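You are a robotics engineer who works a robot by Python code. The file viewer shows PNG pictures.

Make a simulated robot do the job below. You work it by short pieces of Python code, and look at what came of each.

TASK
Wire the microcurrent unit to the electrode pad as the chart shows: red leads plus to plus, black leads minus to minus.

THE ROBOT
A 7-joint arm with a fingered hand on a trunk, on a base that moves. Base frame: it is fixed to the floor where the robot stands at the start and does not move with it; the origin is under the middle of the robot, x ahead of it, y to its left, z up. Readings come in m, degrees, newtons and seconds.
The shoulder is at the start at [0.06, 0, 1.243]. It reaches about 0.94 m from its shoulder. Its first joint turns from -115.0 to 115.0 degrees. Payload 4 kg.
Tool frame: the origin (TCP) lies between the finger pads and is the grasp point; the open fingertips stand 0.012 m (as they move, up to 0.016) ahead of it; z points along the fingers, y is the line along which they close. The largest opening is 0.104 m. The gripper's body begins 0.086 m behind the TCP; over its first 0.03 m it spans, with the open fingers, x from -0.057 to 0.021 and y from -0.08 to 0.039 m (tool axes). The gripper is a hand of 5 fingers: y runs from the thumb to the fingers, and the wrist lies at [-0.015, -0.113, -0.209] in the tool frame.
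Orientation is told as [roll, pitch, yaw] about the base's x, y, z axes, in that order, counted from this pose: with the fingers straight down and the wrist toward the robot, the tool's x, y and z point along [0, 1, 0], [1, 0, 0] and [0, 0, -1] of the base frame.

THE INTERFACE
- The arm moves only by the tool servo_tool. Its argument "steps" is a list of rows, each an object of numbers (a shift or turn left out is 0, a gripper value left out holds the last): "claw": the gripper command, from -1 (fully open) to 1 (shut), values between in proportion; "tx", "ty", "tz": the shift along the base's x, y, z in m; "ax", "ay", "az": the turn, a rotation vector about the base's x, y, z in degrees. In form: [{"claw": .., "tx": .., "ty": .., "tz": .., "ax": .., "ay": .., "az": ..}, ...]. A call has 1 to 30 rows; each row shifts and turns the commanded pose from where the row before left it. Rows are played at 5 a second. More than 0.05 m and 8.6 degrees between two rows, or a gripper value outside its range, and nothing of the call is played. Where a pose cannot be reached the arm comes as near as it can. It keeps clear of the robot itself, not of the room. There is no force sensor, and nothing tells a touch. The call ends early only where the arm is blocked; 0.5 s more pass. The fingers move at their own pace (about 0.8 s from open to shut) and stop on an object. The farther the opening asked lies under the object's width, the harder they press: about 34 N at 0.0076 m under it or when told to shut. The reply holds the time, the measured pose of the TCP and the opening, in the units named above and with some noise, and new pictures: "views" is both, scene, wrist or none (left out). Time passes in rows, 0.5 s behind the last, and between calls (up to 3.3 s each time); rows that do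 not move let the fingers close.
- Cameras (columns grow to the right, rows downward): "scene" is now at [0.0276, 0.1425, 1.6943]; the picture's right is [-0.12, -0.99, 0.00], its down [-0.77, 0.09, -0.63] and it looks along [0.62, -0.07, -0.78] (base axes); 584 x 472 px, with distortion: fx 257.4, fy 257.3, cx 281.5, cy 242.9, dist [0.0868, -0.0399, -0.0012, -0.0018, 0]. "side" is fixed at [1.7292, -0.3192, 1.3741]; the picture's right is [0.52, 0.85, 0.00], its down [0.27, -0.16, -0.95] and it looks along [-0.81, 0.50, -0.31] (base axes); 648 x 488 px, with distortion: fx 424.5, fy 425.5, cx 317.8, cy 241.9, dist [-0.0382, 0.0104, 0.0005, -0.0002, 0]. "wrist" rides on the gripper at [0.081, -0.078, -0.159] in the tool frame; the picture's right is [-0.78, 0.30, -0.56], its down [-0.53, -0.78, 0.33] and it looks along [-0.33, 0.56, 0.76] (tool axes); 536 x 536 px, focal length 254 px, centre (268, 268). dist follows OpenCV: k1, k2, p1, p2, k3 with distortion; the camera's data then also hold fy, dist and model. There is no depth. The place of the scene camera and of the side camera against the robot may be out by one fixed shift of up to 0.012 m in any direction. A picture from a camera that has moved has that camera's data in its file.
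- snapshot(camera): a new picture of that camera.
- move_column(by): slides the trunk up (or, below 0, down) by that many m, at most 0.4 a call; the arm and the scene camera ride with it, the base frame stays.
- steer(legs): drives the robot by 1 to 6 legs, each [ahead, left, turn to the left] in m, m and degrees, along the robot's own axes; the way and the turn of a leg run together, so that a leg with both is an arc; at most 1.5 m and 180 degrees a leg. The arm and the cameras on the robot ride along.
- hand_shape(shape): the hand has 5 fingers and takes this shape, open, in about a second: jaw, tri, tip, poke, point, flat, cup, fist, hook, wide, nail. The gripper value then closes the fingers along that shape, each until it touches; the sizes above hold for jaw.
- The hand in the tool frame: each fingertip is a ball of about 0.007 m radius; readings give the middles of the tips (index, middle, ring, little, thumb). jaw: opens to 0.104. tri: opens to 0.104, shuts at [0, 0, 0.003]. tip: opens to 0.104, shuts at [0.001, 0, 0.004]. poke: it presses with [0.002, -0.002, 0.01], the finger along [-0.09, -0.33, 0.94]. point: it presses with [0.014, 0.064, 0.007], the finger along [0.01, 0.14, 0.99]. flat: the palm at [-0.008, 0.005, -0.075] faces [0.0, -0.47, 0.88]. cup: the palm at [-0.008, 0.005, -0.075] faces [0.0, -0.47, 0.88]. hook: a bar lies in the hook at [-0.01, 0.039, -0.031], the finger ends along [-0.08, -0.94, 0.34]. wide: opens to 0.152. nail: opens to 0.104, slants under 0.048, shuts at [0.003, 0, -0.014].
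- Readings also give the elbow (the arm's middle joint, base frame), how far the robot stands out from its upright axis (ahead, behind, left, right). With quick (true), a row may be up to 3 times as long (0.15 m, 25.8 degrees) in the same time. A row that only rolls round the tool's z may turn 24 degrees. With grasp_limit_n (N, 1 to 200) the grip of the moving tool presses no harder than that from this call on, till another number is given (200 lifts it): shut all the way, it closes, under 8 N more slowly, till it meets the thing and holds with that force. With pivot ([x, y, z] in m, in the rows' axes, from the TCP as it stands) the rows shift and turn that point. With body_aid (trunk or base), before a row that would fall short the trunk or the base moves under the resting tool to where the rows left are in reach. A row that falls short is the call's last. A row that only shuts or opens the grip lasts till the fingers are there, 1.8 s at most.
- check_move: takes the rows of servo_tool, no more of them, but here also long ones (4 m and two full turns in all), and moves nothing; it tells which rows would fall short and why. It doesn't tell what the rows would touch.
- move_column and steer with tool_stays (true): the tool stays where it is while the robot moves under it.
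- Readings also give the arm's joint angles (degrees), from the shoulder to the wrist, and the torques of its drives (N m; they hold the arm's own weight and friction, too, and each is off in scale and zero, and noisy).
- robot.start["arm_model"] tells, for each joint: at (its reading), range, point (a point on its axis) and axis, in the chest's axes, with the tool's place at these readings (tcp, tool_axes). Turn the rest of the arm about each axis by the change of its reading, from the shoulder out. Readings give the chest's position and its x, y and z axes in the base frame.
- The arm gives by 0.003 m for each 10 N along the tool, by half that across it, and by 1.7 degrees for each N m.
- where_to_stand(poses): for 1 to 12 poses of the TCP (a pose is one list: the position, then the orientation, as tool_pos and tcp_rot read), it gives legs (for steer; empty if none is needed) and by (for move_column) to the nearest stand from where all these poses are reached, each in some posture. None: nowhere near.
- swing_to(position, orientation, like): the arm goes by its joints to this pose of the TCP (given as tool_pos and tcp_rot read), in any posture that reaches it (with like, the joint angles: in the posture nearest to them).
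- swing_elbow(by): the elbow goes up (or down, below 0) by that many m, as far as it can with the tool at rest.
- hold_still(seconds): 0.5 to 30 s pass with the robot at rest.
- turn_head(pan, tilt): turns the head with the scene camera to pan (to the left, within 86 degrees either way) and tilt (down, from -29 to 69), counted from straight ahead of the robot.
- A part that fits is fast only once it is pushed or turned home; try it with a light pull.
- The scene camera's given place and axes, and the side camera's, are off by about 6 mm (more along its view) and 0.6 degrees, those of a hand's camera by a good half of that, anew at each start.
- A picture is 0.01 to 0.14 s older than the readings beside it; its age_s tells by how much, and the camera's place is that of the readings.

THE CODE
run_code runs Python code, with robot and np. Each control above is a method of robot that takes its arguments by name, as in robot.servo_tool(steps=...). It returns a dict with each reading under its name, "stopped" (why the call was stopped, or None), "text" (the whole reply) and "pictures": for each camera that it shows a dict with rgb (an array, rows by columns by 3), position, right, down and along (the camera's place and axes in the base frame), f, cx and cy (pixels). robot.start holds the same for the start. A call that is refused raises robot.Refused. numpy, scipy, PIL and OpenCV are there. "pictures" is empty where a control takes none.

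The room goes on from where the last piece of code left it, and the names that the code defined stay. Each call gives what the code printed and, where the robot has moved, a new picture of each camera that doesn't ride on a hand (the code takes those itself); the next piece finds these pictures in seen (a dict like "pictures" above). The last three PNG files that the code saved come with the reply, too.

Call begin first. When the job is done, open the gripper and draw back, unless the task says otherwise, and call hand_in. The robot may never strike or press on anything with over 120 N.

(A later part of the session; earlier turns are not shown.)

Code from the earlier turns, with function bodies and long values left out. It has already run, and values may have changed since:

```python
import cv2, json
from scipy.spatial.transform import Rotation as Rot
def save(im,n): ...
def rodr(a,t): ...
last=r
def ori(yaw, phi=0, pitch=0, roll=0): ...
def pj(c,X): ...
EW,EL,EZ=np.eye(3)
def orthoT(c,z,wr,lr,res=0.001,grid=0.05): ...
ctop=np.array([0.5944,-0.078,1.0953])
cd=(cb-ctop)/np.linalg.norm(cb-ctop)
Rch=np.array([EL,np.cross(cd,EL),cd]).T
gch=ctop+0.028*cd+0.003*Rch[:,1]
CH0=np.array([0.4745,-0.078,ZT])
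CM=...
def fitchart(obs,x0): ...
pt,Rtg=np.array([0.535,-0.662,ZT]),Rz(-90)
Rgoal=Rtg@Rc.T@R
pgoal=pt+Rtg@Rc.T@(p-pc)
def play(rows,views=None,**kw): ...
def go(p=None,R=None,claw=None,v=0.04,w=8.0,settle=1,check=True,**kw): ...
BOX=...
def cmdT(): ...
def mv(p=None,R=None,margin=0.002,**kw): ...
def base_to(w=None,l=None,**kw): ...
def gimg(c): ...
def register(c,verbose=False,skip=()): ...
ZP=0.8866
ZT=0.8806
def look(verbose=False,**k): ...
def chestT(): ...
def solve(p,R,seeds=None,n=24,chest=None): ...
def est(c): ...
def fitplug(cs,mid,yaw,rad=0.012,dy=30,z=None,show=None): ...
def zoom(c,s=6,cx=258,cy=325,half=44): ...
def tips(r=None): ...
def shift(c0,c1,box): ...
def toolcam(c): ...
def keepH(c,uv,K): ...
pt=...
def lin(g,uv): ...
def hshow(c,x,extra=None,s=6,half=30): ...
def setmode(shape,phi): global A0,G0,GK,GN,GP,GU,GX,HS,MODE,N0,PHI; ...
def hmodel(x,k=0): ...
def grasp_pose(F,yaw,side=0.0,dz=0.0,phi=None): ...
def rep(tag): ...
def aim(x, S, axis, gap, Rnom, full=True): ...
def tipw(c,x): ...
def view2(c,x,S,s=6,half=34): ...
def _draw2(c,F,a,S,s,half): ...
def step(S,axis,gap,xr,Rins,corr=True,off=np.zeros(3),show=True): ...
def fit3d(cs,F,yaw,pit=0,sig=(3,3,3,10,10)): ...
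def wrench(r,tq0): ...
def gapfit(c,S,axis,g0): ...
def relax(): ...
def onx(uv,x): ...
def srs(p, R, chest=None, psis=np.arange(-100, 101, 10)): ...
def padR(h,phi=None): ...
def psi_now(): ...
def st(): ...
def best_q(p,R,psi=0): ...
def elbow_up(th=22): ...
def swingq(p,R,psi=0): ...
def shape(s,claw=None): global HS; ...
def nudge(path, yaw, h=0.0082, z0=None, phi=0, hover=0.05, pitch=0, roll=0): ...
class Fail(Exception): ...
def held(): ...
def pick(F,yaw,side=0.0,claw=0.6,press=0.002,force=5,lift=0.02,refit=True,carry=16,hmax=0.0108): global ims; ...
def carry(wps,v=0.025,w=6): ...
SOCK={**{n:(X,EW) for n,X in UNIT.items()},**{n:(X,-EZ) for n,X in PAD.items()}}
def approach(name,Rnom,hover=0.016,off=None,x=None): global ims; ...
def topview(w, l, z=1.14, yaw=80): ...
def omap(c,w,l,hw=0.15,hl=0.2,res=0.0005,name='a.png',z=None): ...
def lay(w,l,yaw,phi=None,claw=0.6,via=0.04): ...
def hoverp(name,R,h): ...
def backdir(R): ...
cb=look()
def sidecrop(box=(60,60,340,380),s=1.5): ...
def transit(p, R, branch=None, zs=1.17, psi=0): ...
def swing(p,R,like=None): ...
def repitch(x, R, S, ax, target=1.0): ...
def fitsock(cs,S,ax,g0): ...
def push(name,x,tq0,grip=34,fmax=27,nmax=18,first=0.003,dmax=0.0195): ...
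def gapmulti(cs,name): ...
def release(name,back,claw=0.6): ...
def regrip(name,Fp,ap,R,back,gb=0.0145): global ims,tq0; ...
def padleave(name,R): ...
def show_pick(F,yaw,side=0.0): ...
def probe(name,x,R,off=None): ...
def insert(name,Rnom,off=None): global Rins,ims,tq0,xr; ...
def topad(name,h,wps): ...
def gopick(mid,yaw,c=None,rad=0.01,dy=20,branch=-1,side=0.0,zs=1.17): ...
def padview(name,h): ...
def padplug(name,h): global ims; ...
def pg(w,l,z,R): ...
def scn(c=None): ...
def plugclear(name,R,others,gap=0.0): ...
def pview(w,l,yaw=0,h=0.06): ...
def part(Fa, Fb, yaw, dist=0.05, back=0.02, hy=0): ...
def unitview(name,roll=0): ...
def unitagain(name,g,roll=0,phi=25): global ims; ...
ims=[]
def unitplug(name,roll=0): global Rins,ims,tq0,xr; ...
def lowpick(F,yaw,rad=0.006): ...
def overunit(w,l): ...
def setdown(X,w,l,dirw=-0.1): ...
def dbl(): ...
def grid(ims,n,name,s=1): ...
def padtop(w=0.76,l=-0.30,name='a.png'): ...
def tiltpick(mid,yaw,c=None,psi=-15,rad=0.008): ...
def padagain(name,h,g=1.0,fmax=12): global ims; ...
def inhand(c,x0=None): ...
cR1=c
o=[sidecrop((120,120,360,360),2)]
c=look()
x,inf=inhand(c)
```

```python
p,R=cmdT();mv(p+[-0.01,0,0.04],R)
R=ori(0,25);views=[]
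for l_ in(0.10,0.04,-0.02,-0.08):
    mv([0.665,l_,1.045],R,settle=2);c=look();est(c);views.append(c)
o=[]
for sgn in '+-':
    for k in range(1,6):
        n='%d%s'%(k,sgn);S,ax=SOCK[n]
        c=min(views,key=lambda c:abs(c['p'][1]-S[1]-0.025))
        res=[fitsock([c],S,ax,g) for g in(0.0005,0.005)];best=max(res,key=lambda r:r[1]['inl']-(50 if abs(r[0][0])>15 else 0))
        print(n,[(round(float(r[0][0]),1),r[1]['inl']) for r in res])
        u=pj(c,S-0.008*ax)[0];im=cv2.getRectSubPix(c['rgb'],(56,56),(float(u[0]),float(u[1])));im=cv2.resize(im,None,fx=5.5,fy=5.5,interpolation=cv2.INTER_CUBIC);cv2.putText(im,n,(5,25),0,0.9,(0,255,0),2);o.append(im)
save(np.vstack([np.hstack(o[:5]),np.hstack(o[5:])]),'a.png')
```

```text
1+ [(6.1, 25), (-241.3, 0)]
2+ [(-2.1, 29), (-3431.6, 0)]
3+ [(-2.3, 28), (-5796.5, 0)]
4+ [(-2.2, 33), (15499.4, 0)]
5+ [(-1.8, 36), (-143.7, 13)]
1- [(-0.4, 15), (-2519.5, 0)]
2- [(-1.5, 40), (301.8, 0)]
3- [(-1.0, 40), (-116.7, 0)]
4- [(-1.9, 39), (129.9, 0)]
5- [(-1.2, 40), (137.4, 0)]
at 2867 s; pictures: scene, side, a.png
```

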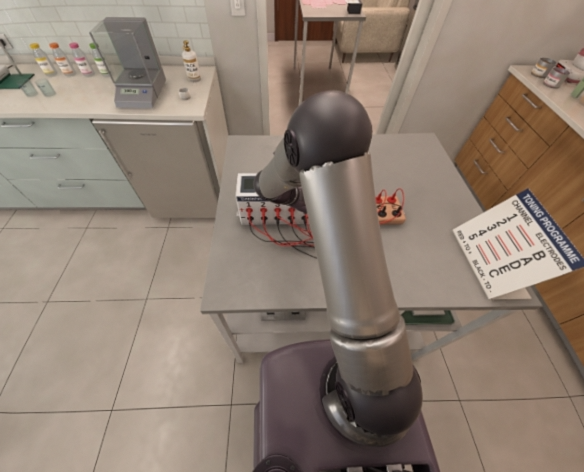

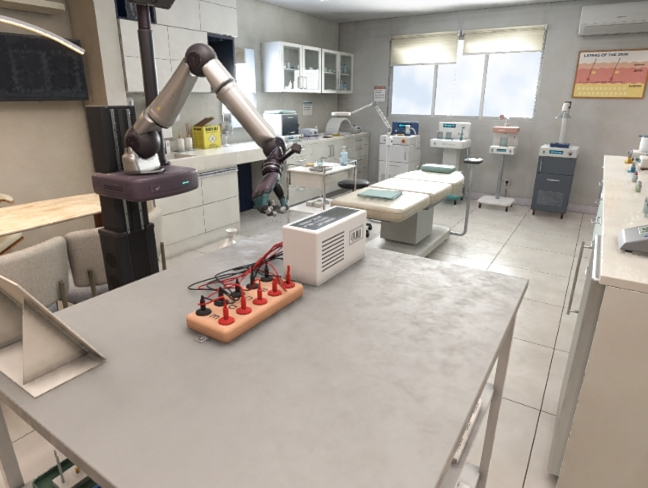

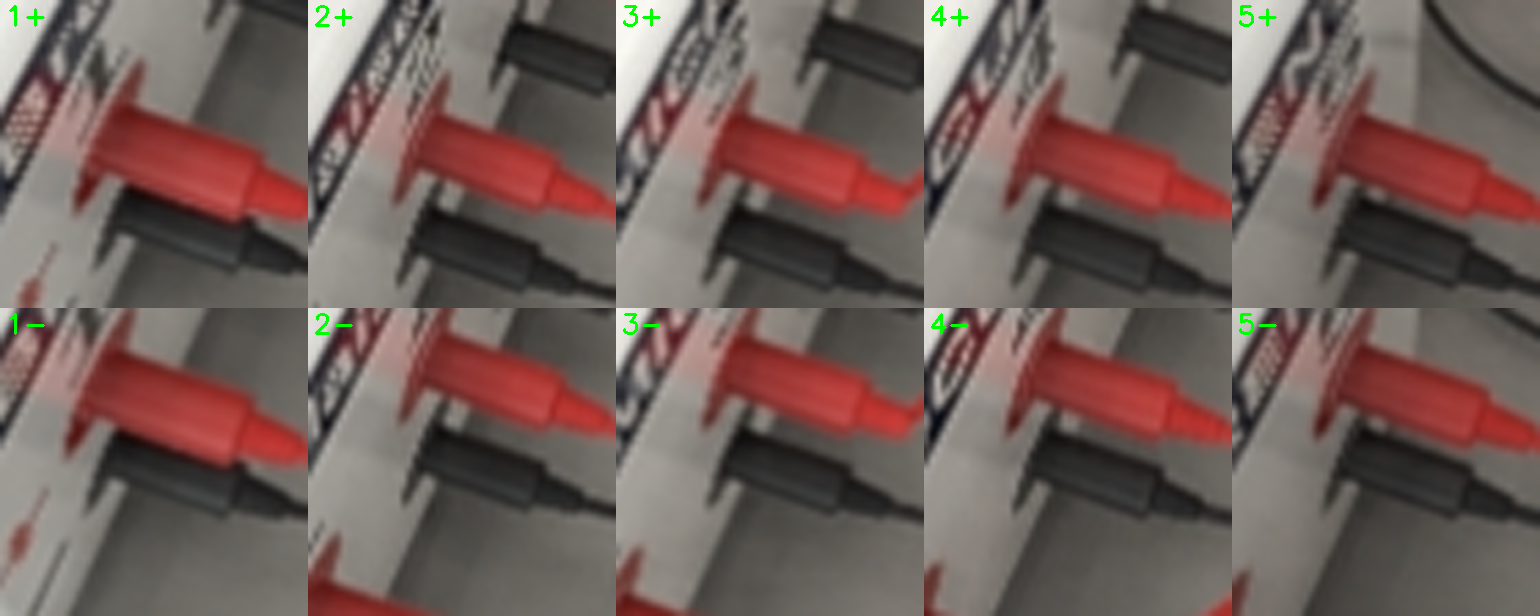

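```python
p,R=cmdT();mv([0.62,-0.15,1.15],R)
base_to(l=-0.26,w=0.058)
R=padR(-10,38);pp=np.array([0.72,-0.26,1.15]);swing(pp,R,best_q(pp,R));views=[]
for w_,l_ in((0.76,-0.21),(0.76,-0.27),(0.76,-0.33),(0.76,-0.39),(0.76,-0.45)):
    mv([w_,l_,1.035],R,settle=2,v=0.025);c=look();est(c);views.append(c)
print(views[0]['position'])
o=[]
for sgn in '+-':
    for i,k in enumerate('ABCDE'):
        n=k+sgn;S,ax=SOCK[n];out=[]
        for c in views:
            u=pj(c,S-0.008*ax)[0]
            if not(30<u[0]<500 and 30<u[1]<500):continue
            r=fitsock([c],S,ax,0.0007);out.append((r[1]['inl'],round(float(r[0][0]),1),c,u))
        print(n,[(a[1],a[0]) for a in out])
        c=views[i];u=pj(c,S-0.008*ax)[0];sz=70 if sgn=='-' else 50
        im=cv2.getRectSubPix(c['rgb'],(sz,sz),(float(u[0]),float(u[1])));im=np.ascontiguousarray(np.rot90(cv2.resize(im,(308,308),interpolation=cv2.INTER_CUBIC)));cv2.putText(im,n,(5,25),0,0.9,(0,255,0),2);o.append(im)
save(np.vstack([np.hstack(o[:5]),np.hstack(o[5:])]),'a.png')
```

```text
base [ 0.0586 -0.2586  1.2393] 27.0
[ 0.5786 -0.2523  1.07  ]
A+ [(1.1, 32), (-1.0, 39), (-1.4, 34), (-0.0, 29), (-1.3, 33)]
B+ [(0.8, 33), (0.8, 34), (-0.2, 38), (1.0, 39), (0.5, 32)]
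C+ [(2.1, 44), (0.6, 43), (0.9, 32), (1.0, 37), (-0.5, 40)]
D+ [(0.9, 43), (1.1, 30), (0.8, 39), (-0.2, 42)]
E+ [(2.0, 44), (1.1, 42), (-1.1, 41)]
A- [(0.0, 30), (-2.6, 31), (-3.8, 33), (-2.3, 30), (0.3, 27)]
B- [(1.6, 31), (0.3, 35), (-0.3, 38), (0.6, 38), (-0.4, 40)]
C- [(1.8, 29), (0.3, 30), (1.0, 33), (2.4, 29)]
D- [(2.1, 36), (1.4, 33), (-1.2, 30)]
E- [(1.6, 26), (-0.6, 29)]
at 2882 s; pictures: scene, side, a.png
```

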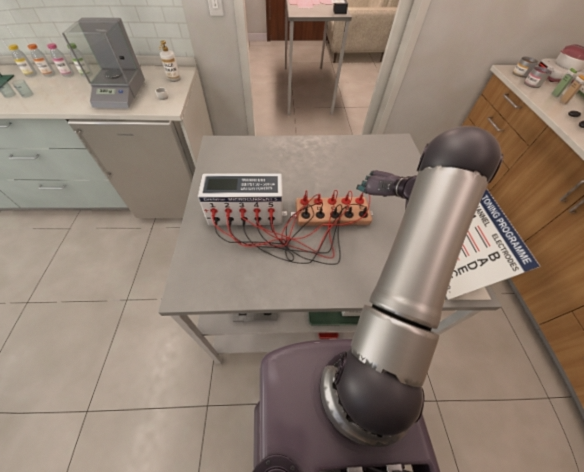

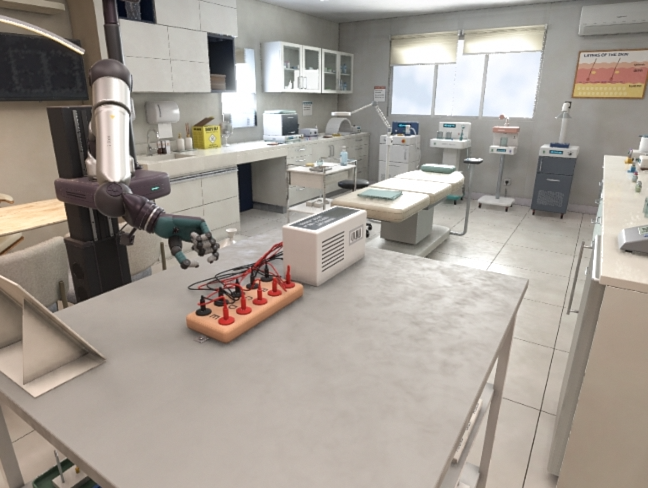

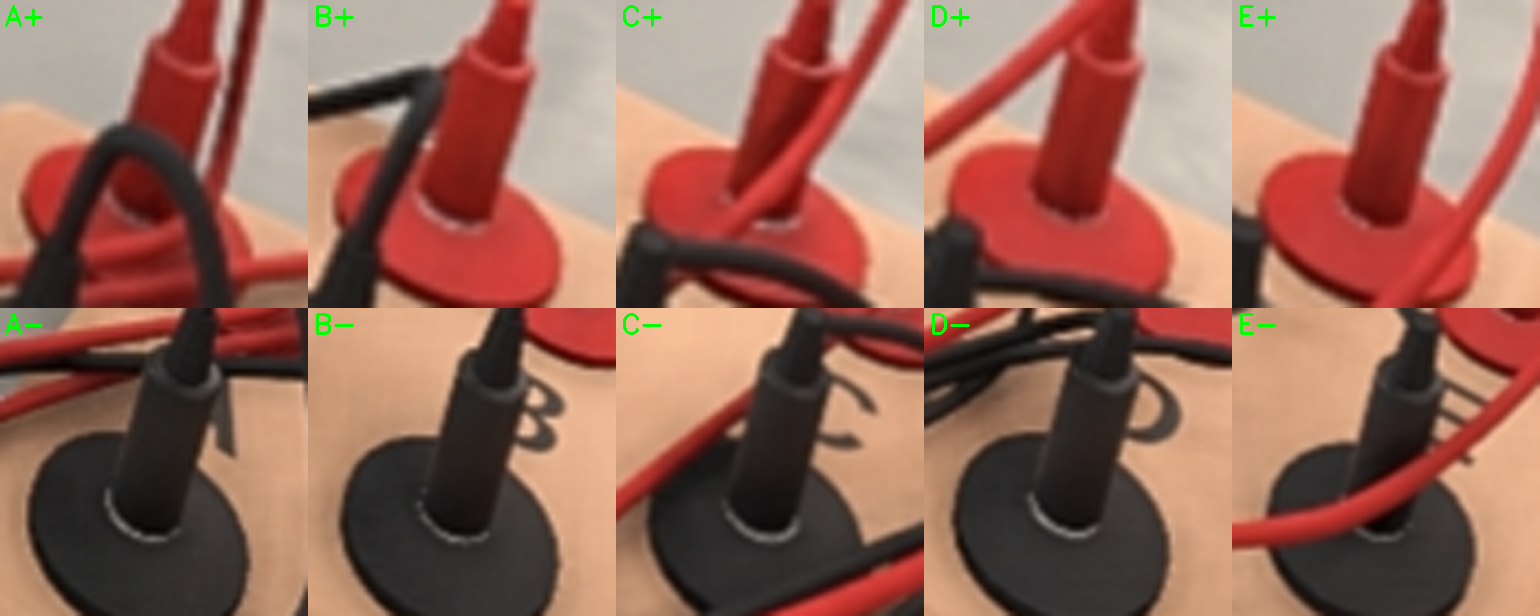

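```python
p,R=cmdT();mv(p+[-0.05,0,0.14],R)
pp=np.array([0.55,-0.15,1.2]);R=ori(60,0);swing(pp,R,best_q(pp,R));st()
c1=topview(0.62,-0.02,z=1.17,yaw=60);c2=topview(0.62,-0.2,z=1.17,yaw=60);st()
def foot(im,wr,lr,res,w0):
    P_=[(w0,-0.218),(w0,0.062),(w0+0.137,0.062),(w0+0.137,-0.218)];q=np.array([[(lr[1]-l)/res,(wr[1]-w)/res] for w,l in P_]).astype(np.int32);cv2.polylines(im,[q],True,(0,200,0),1);return im
wr,lr=(0.40,0.78),(-0.42,0.2)
save(foot(orthoT(c1,ZP,wr,lr,0.0006,0.05),wr,lr,0.0006,0.4745),'a.png');save(foot(orthoT(c2,ZP,wr,lr,0.0006,0.05),wr,lr,0.0006,0.4745),'b.png')
print(CM,CH0,pt,Rtg,Rch,cd,cb,ctop,gch,pgoal,Rgoal)
```

```text
q [-18.7, 9.3, 4.8, 110.7, 135.7, -46.2, -97.3] psi -1 elbow [ 0.17 -0.23  1.58]
q [-10.9, 15.9, -1.3, 108.6, 136.0, -34.4, -105.8] psi 0 elbow [ 0.21 -0.23  1.57]
{'tl': [0.1205, 0.14, 0.2165], 'bl': [0, 0.14, 0.002], 'br': [0, -0.14, 0.002], 'kl': [0.136, 0.14, 0.002], 'tr': [0.1205, -0.14, 0.2165], 'kr': [0.136, -0.14, 0.002]} [ 0.4745 -0.078   0.882 ] 45 [[ 0.  1.  0.]
 [-1.  0.  0.]
 [ 0.  0.  1.]] [[ 0.      0.8717 -0.49  ]
 [ 1.      0.      0.    ]
 [ 0.     -0.49   -0.8717]] [-0.49    0.     -0.8717] {'position': array([ 0.5469, -0.3039,  1.1404]), 'right': array([ 0.1713, -0.7072,  0.6859]), 'down': array([-0.8658, -0.4403, -0.2378]), 'along': array([ 0.4702, -0.5531, -0.6878]), 'f': np.float64(254.53484363886997), 'cx': 268.0, 'cy': 268.0, 'rgb': array([[[137, 135, 126],
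        [138, 134, 126],
        [136, 132, 124],
        ...,
        [190, 182, 170],
        [191, 182, 169],
        [192, 182, 168]],

       [[141, 136, 129],
        [140, 135, 128],
        [137, 133, 125],
        ...,
        [190, 180, 169],
        [191, 181, 168],
        [191, 181, 168]],

       [[139, 134, 127],
        [139, 134, 127],
        [138, 134, 126],
        ...,
        [192, 182, 170],
        [191, 181, 169],
        [191, 181, 168]],

       ...,

       [[160, 156, 147],
        [161, 156, 148],
        [163, 158, 149],
        ...,
        [ 21,  18,  17],
        [ 22,  19,  18],
        [ 30,  26,  25]],

       [[160, 156, 148],
        [162, 156, 148],
        [161, 155, 146],
        ...,
        [ 23,  20,  19],
        [ 28,  25,  23],
        [ 30,  27,  26]],

       [[159, 156, 147],
        [160, 155, 147],
        [161, 155, 146],
        ...,
        [ 27,  23,  23],
        [ 29,  25,  24],
        [ 31,  27,  26]]], shape=(536, 536, 3), dtype=uint8), 'p': array([ 0.6016, -0.419 ,  1.0009]), 'R': array([[ 0.1709,  0.985 , -0.0261],
       [ 0.9697, -0.1728, -0.1725],
       [-0.1744,  0.0041, -0.9847]]), 'nreg': 9} [ 0.5944 -0.078   1.0953] [ 0.5833 -0.078   1.0694] [ 0.5357 -0.7692  1.0626] [[ 0.992   0.1097 -0.0629]
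 [ 0.1253 -0.7866  0.6046]
 [ 0.0168 -0.6076 -0.7941]]
at 2894 s; pictures: scene, side, a.png, b.png
```

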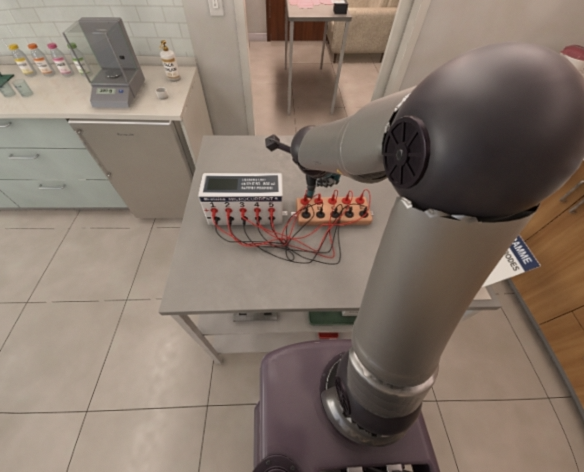

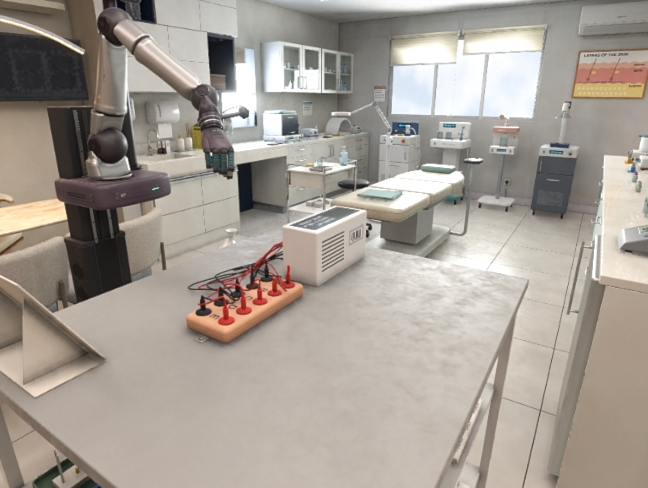

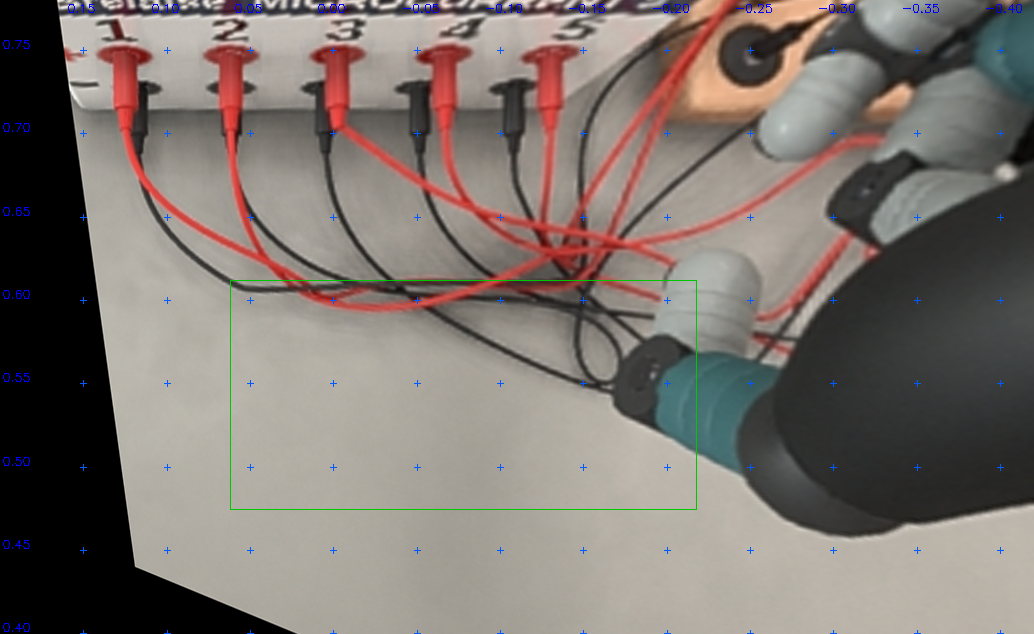

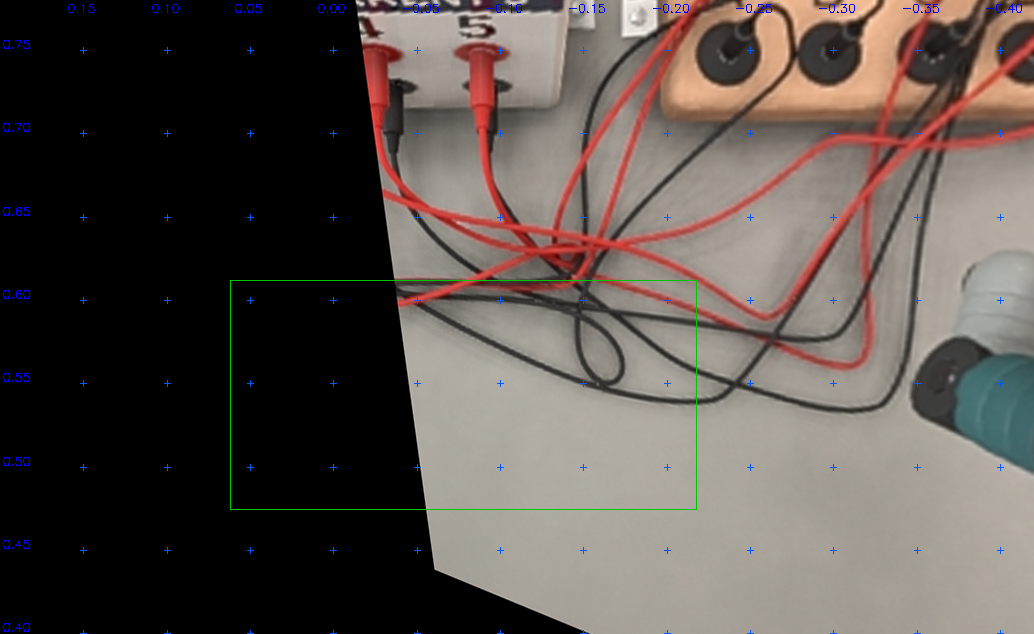

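```python
shape('point')
p,R=cmdT();mv([0.50,-0.2,1.08],ori(45,0));st()
nudge([(0.522,-0.205),(0.57,-0.205),(0.622,-0.21)],45,h=0.0068,hover=0.09);st()
c=topview(0.60,-0.2,z=1.13,yaw=60)
save(foot(orthoT(c,ZP,wr,lr,0.0006,0.05),wr,lr,0.0006,0.455),'a.png')
```

```text
q [-25.6, 18.6, -4.5, 125.1, 118.9, -38.4, -61.4] psi 1 elbow [ 0.22 -0.21  1.57]
q [-25.9, 42.2, -5.9, 112.0, 108.3, -31.8, -46.5] psi 4 elbow [ 0.32 -0.15  1.5 ]
at 2908 s; pictures: scene, side, a.png
```

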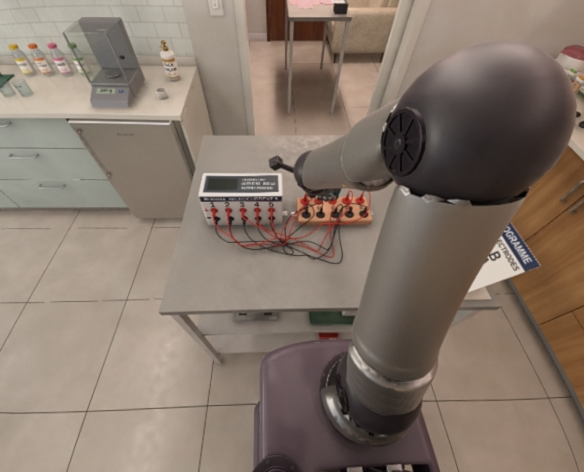

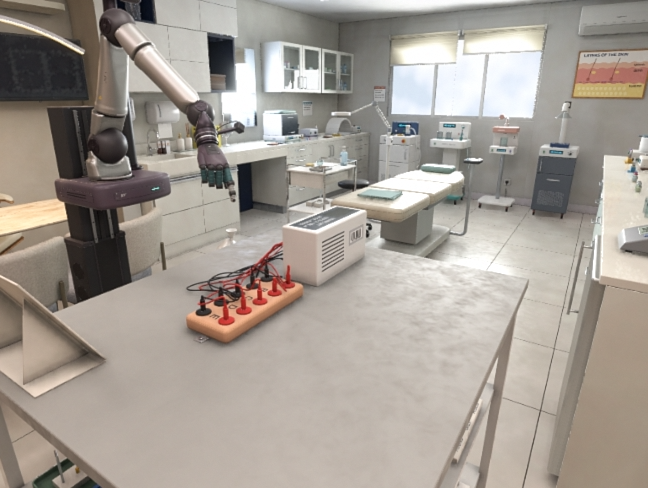

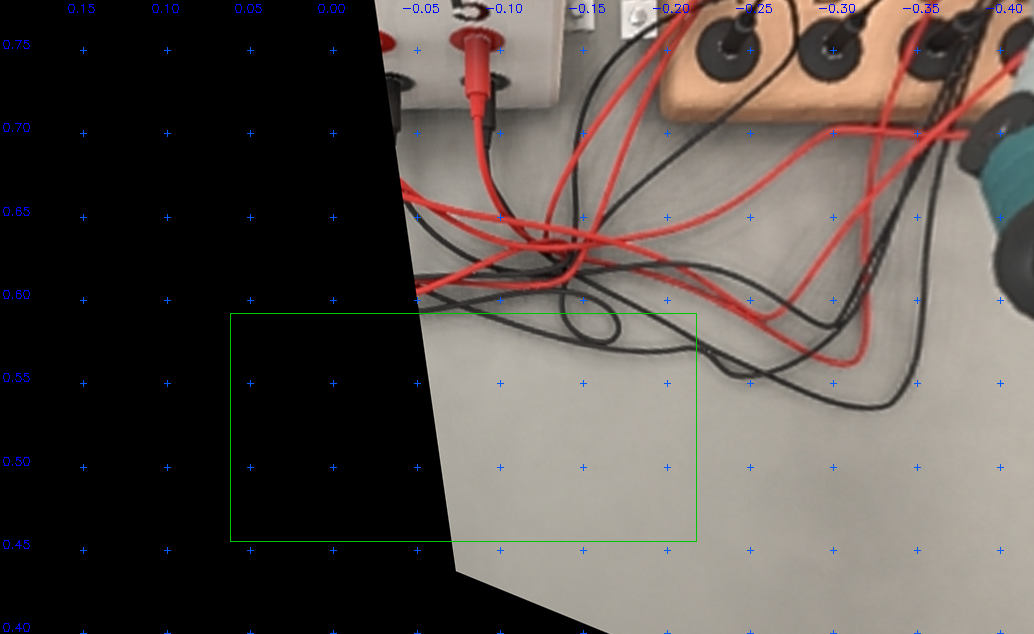

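```python
p,R=cmdT();mv([0.52,-0.17,1.05],ori(45,0))
nudge([(0.555,-0.172),(0.60,-0.174),(0.655,-0.185)],45,h=0.0068,hover=0.09)
nudge([(0.535,-0.235),(0.59,-0.235),(0.64,-0.24)],45,h=0.0068,hover=0.09);st()
c=topview(0.60,-0.14,z=1.15,yaw=60)
save(foot(orthoT(c,ZP,wr,lr,0.0006,0.05),wr,lr,0.0006,0.455),'a.png')
```

```text
q [-19.6, 42.7, -4.3, 110.4, 105.2, -31.2, -48.4] psi 3 elbow [ 0.34 -0.17  1.5 ]
at 2933 s; pictures: scene, side, a.png
```

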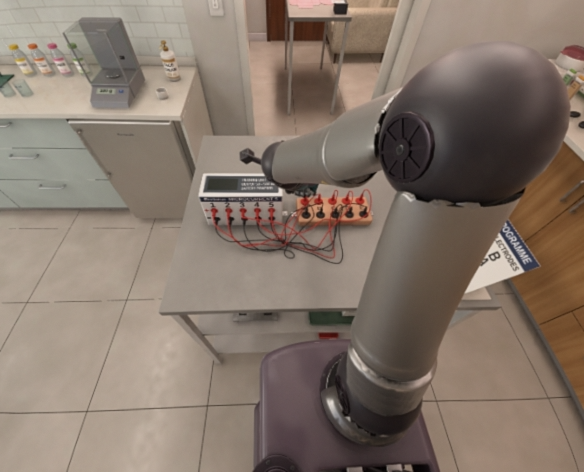

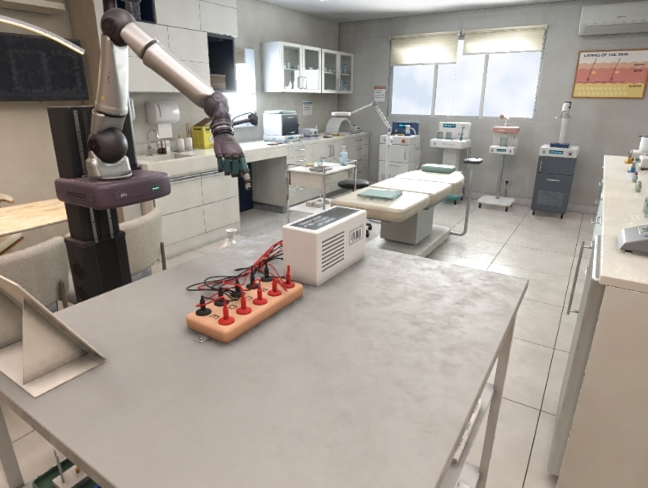

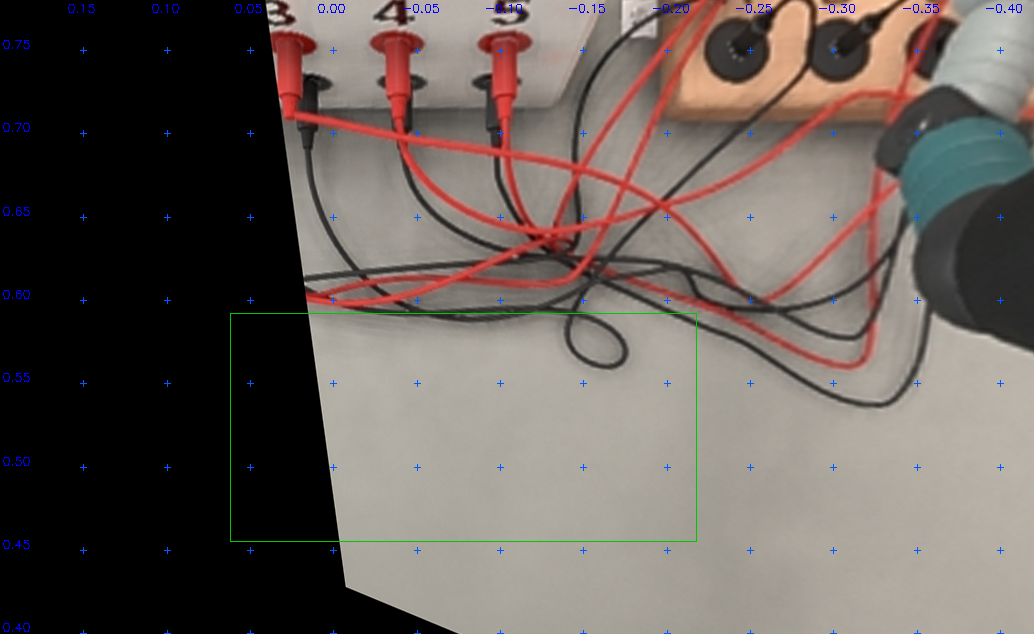

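```python
shape('jaw',0.0)
mv([0.47,-0.33,1.10],ori(0,20,0,-10),settle=2);cA=look();est(cA);st()
Rz90=Rtg;x0=np.r_[0.535,-0.66,ZT,0,0,-np.pi/2]
im=cv2.resize(cA['rgb'],None,fx=2,fy=2,interpolation=cv2.INTER_CUBIC)
for n,X in CM.items():
    u=pj(cA,x0[:3]+Rz90@np.array(X))[0];print(n,u.round(1));cv2.drawMarker(im,(int(u[0]*2+0.5),int(u[1]*2+0.5)),(0,255,0),cv2.MARKER_CROSS,14,1)
save(im,'a.png')
```

```text
q [-17.3, 17.0, -4.5, 132.9, 109.2, -53.2, -12.8] psi 1 elbow [ 0.21 -0.23  1.58]
tl [222.4  88.7]
bl [184.8 209.5]
br [301.2 259. ]
kl [209.4 181.9]
tr [353.7 149.2]
kr [308.8 225.2]
at 2939 s; pictures: scene, side, a.png
```

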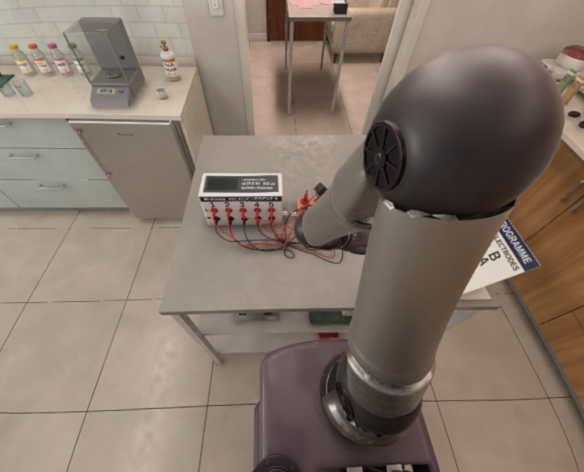

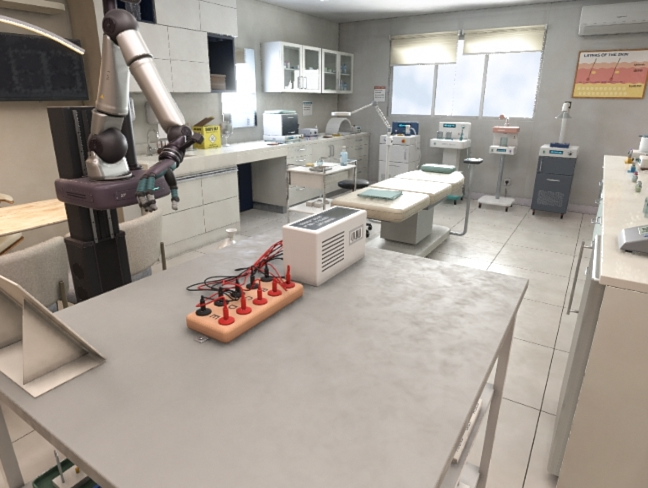

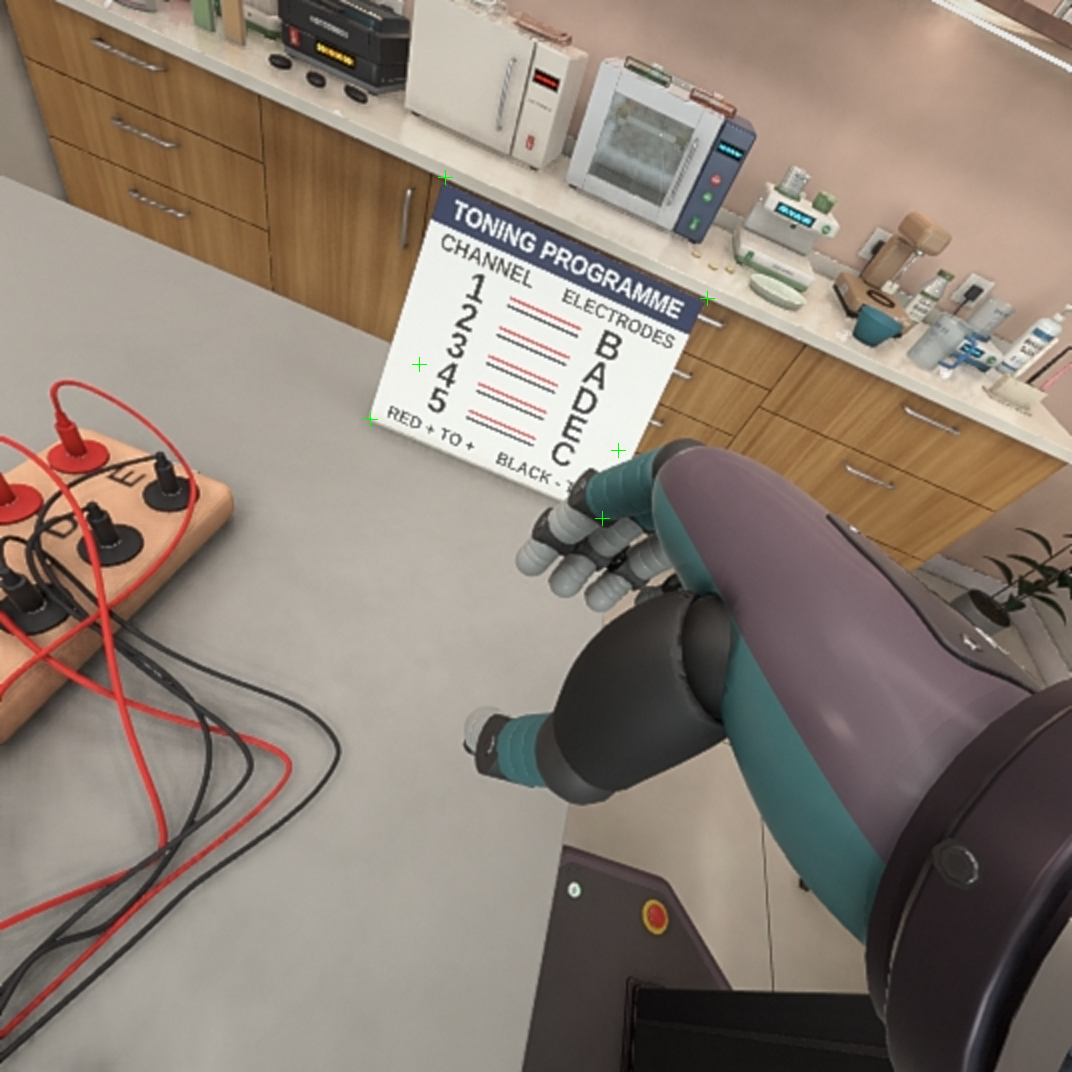

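```python
for k in [k for k in BOX if k.startswith('chart')]: BOX.pop(k)
mv([0.50,-0.40,1.24],ori(0,0));base_to(l=-0.33,w=0.058)
Rg=Rtg@Rch;pgrip=np.array([0.535,-0.66,0.882])+Rtg@(gch-CH0)-[0,0,0.001];print(pgrip)
print([(o[0],o[1].round().tolist(),round(o[3])) for o in srs(pgrip,Rg,psis=[0])])
print([(o[0],o[1].round().tolist(),round(o[3])) for o in srs(np.array([0.55,-0.078,1.07]),Rch,chest=(np.array([0.058,-0.15,1.24]),chestT()[1]),psis=[0])])
mv([0.535,-0.70,1.24],ori(0,0));mv(pgrip-0.085*Rg[:,2],Rg,settle=2,v=0.02,w=5);st()
c=look();est(c);save(c['rgb'],'a.png')
```

```text
base [ 0.0586 -0.3276  1.2387] 27.0
[ 0.535  -0.7688  1.0684]
[(0, [50.0, 53.0, 0.0, 60.0, -6.0, 61.0, 45.0], 54)]
[(0, [-5.0, 31.0, 0.0, 101.0, -1.0, 41.0, 8.0], 74)]
q [62.1, 57.1, 26.5, 44.5, 152.0, -77.1, -130.8] psi -23 elbow [ 0.26 -0.58  1.43]
at 2947 s; pictures: scene, side, a.png
```

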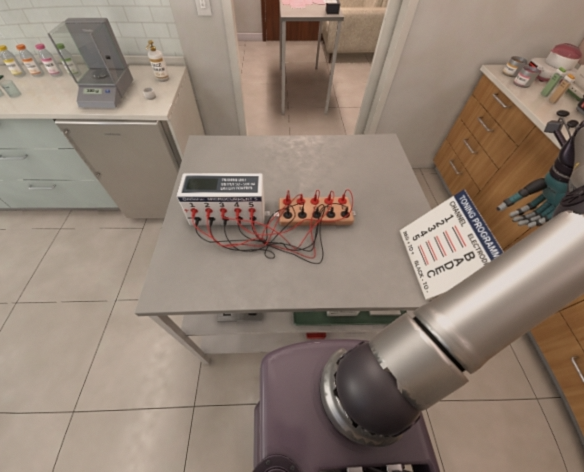

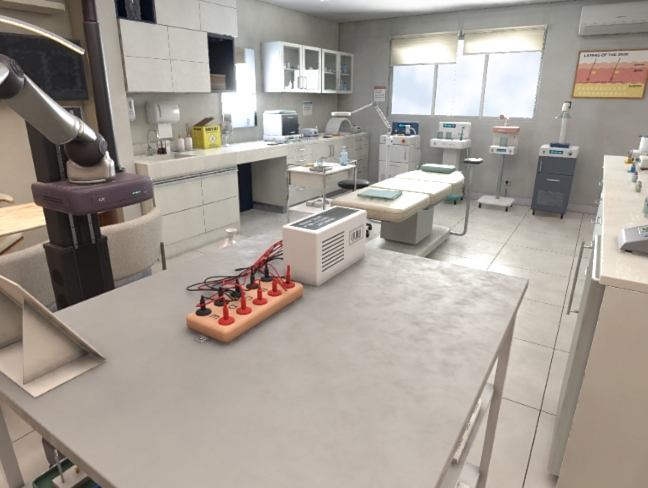

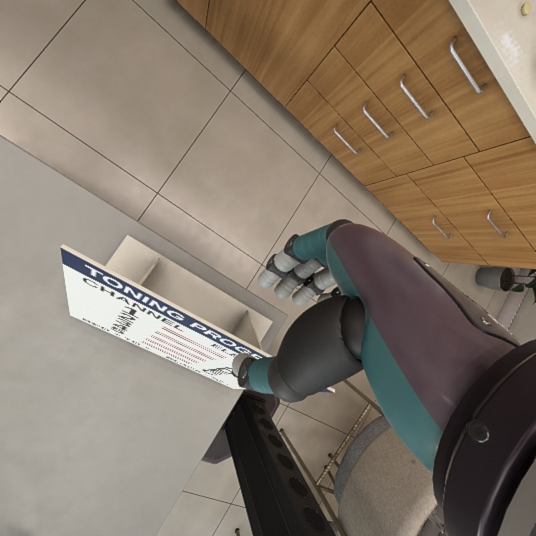

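```python
pp=np.array([0.55,-0.55,1.33]);mv([0.535,-0.74,1.22],Rg,settle=0);mv(pp,Rg)
q=np.array(last['joint angles']);qb=[o for o in srs(pp,Rg,psis=[0]) if o[1][5]>0 and o[1][1]>-15] 
print(q,[o[1].round() for o in qb])
if not qb:
    pp=np.array([0.58,-0.52,1.27]);Rm=rodr(EZ,np.radians(-50))@Rch@rodr(EW,0);mv(pp,Rm);qb=[o for o in srs(pp,Rm,psis=[0]) if o[1][5]>0 and o[1][1]>-15];print([o[1].round() for o in qb])
p,R=cmdT();swing(p,R,qb[0][1]);st()
mv([0.535,-0.76,1.21],Rg,settle=0);mv(pgrip-0.07*Rg[:,2],Rg,settle=2,v=0.02,w=5);st()
c=look();est(c)
im=cv2.resize(c['rgb'],None,fx=2,fy=2,interpolation=cv2.INTER_CUBIC)
for n,X in CM.items():
    u=pj(c,x0[:3]+Rz90@np.array(X))[0];cv2.drawMarker(im,(int(u[0]*2+0.5),int(u[1]*2+0.5)),(0,255,0),cv2.MARKER_CROSS,14,1)
save(im,'a.png')
```

```text
[  61.8   26.    49.1   69.9  152.8  -90.3 -104.8] [array([30., 21.,  0., 69., -7., 87., 62.])]
q [31.0, 20.8, 1.0, 68.9, -7.0, 86.7, 61.9] psi -0 elbow [ 0.23 -0.39  1.57]
q [50.4, 54.1, -3.6, 49.0, -2.0, 71.0, 39.9] psi 3 elbow [ 0.31 -0.54  1.45]
at 2962 s; pictures: scene, side, a.png
```

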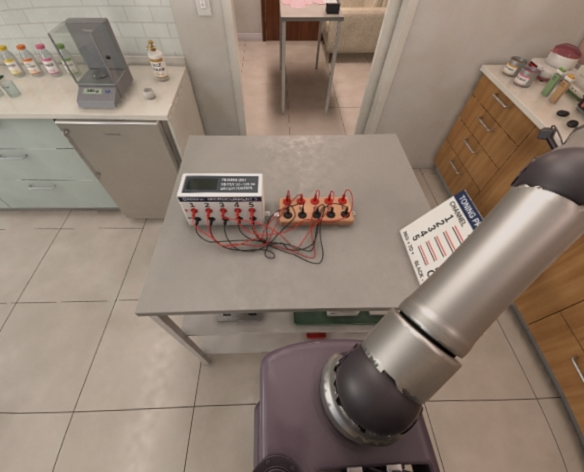

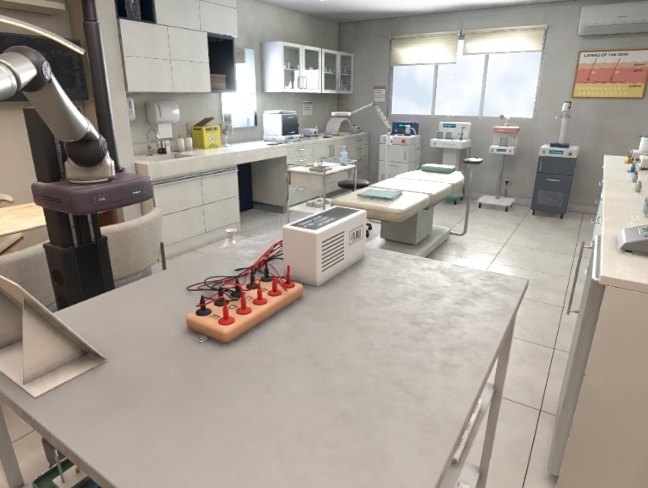

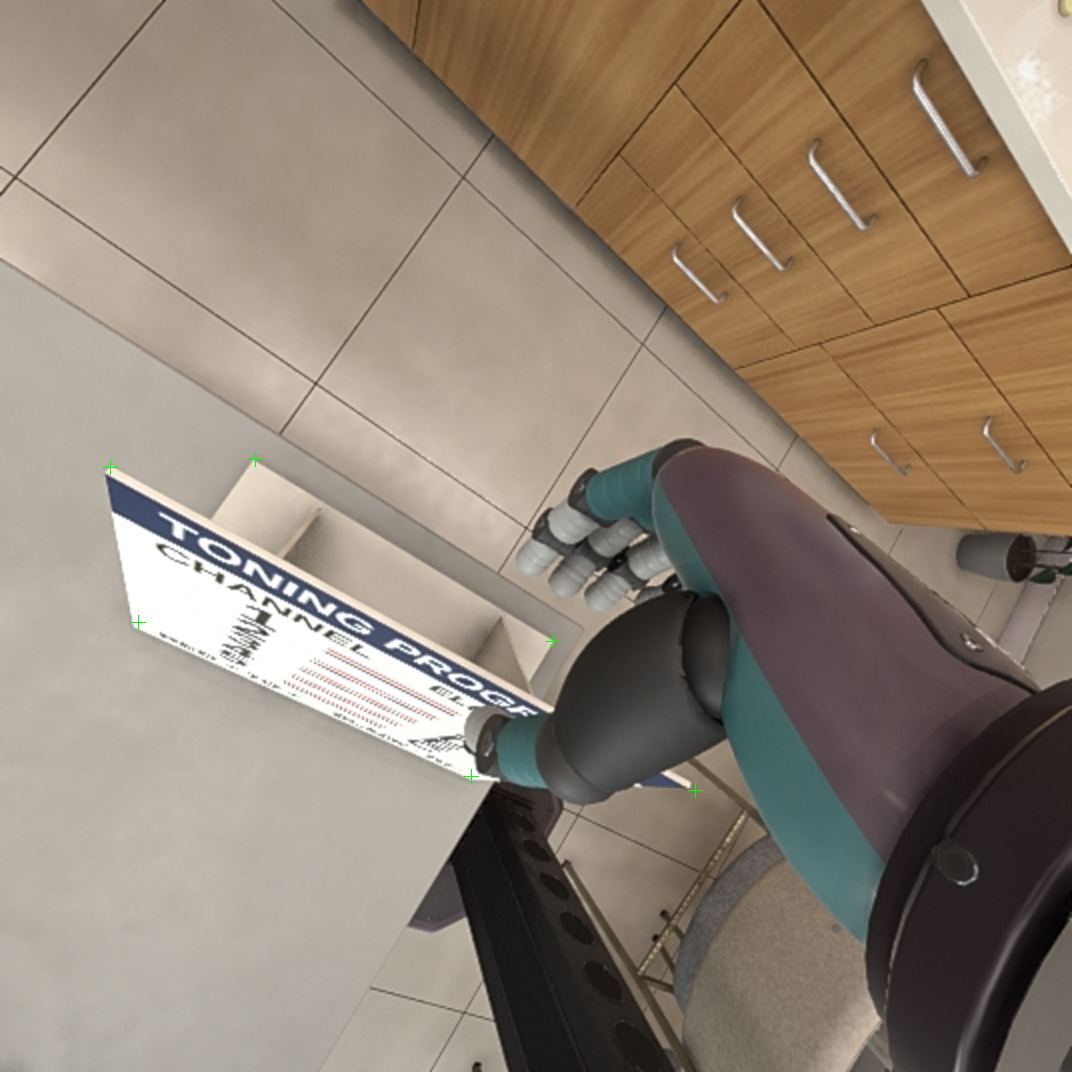

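```python
mv(pgrip,Rg,v=0.01,settle=2);c=look();est(c);mv(pgrip,Rg,v=0.005)
play([{'claw':1.0}],grasp_limit_n=5);print(last['opening']);play([{'claw':1.0},{'tx':0},{'tx':0}],grasp_limit_n=25);print(last['opening'],last['fingertips'])
ca=look()
go(pgrip+[0,0,0.03],Rg,v=0.006,settle=3);print(last['opening'],last['fingertips']);cb_=look()
save(np.hstack([ca['rgb'],cb_['rgb']]),'a.png');st()
```

```text
0.0
0.0 [[0.0056, 0.0027, 0.0044], [-0.0102, 0.0035, 0.0021], [-0.0268, 0.0018, 0.0013], [-0.0436, 0.0021, -0.0117], [0.0003, -0.0089, 0.0034]]
0.0 [[0.0066, 0.0042, 0.0035], [-0.0115, 0.003, 0.0023], [-0.0281, -0.0004, 0.0005], [-0.0422, 0.0014, -0.0126], [0.0005, -0.0079, 0.002]]
q [47.4, 50.7, -4.4, 60.3, -2.1, 63.2, 42.5] psi 3 elbow [ 0.31 -0.52  1.46]
at 2970 s; pictures: scene, side, a.png
```

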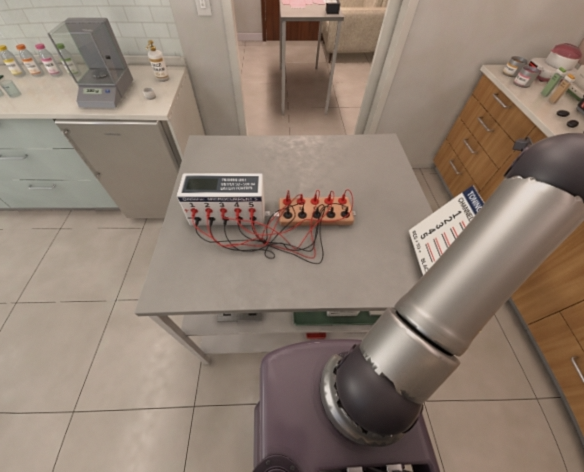

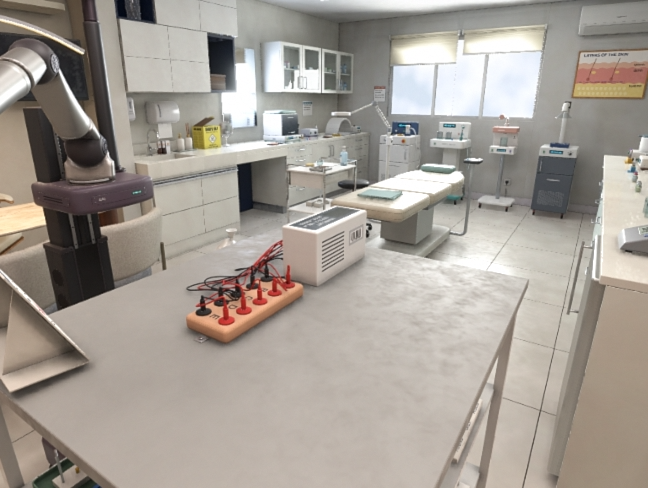

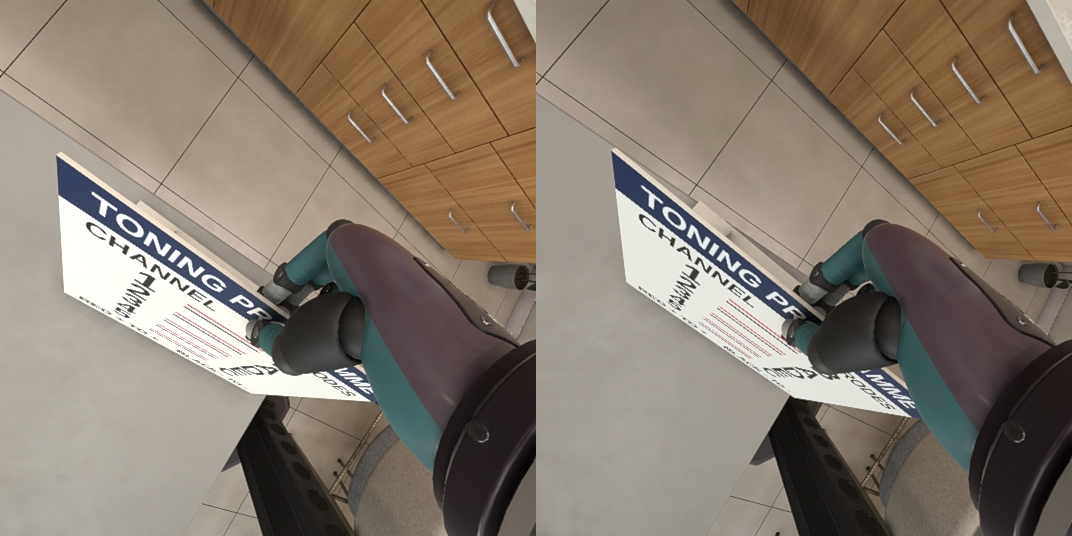

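```python
obs=[(cb_,'tl',(77.5,149.5),1),(cb_,'bl',(90,281),1),(cb_,'br',(255,398),0.5),(cb_,'kl',(162,200.5),1)]
pC,RC=fitchart(obs,np.r_[0.535,-0.66,0.9,0,0,-np.pi/2]);print(pC,Rot.from_matrix(RC).as_euler('ZYX',degrees=True).round(1))
Rrel=cb_['R'].T@RC;prel=cb_['R'].T@(pC-cb_['p'])
def chartpose(p,R): return p+R@prel,R@Rrel
def corners(p,R):
    a,b=chartpose(p,R);return {n:(a+b@np.array(X)).round(3) for n,X in CM.items()}
print(corners(cb_['p'],cb_['R']))
go([0.535,-0.72,1.14],Rg,v=0.012,settle=0)
Rm=rodr(EZ,np.radians(-55))@Rch;go([0.54,-0.60,1.17],Rm,v=0.015,w=3,settle=2);st()
c=look();est(c);print(corners(c['p'],c['R']));save(c['rgb'],'a.png')
```

```text
res [-0.1 -0.1 -0.6  0.1  0.  -1.   0.8  0.5]
[ 0.5304 -0.6683  0.9039] [-96.6  -3.4  -4.6]
{'tl': array([ 0.674, -0.794,  1.115]), 'bl': array([ 0.669, -0.685,  0.895]), 'br': array([ 0.392, -0.652,  0.917]), 'kl': array([ 0.654, -0.82 ,  0.903]), 'tr': array([ 0.397, -0.761,  1.138]), 'kr': array([ 0.376, -0.786,  0.925])}
q [39.2, 30.2, 3.9, 82.3, -5.4, 60.5, 23.0] psi -2 elbow [ 0.25 -0.43  1.54]
{'tl': array([ 0.668, -0.541,  1.188]), 'bl': array([ 0.602, -0.453,  0.968]), 'br': array([ 0.356, -0.585,  0.99 ]), 'kl': array([ 0.666, -0.573,  0.975]), 'tr': array([ 0.422, -0.673,  1.21 ]), 'kr': array([ 0.42 , -0.704,  0.997])}
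at 2975 s; pictures: scene, side, a.png
```

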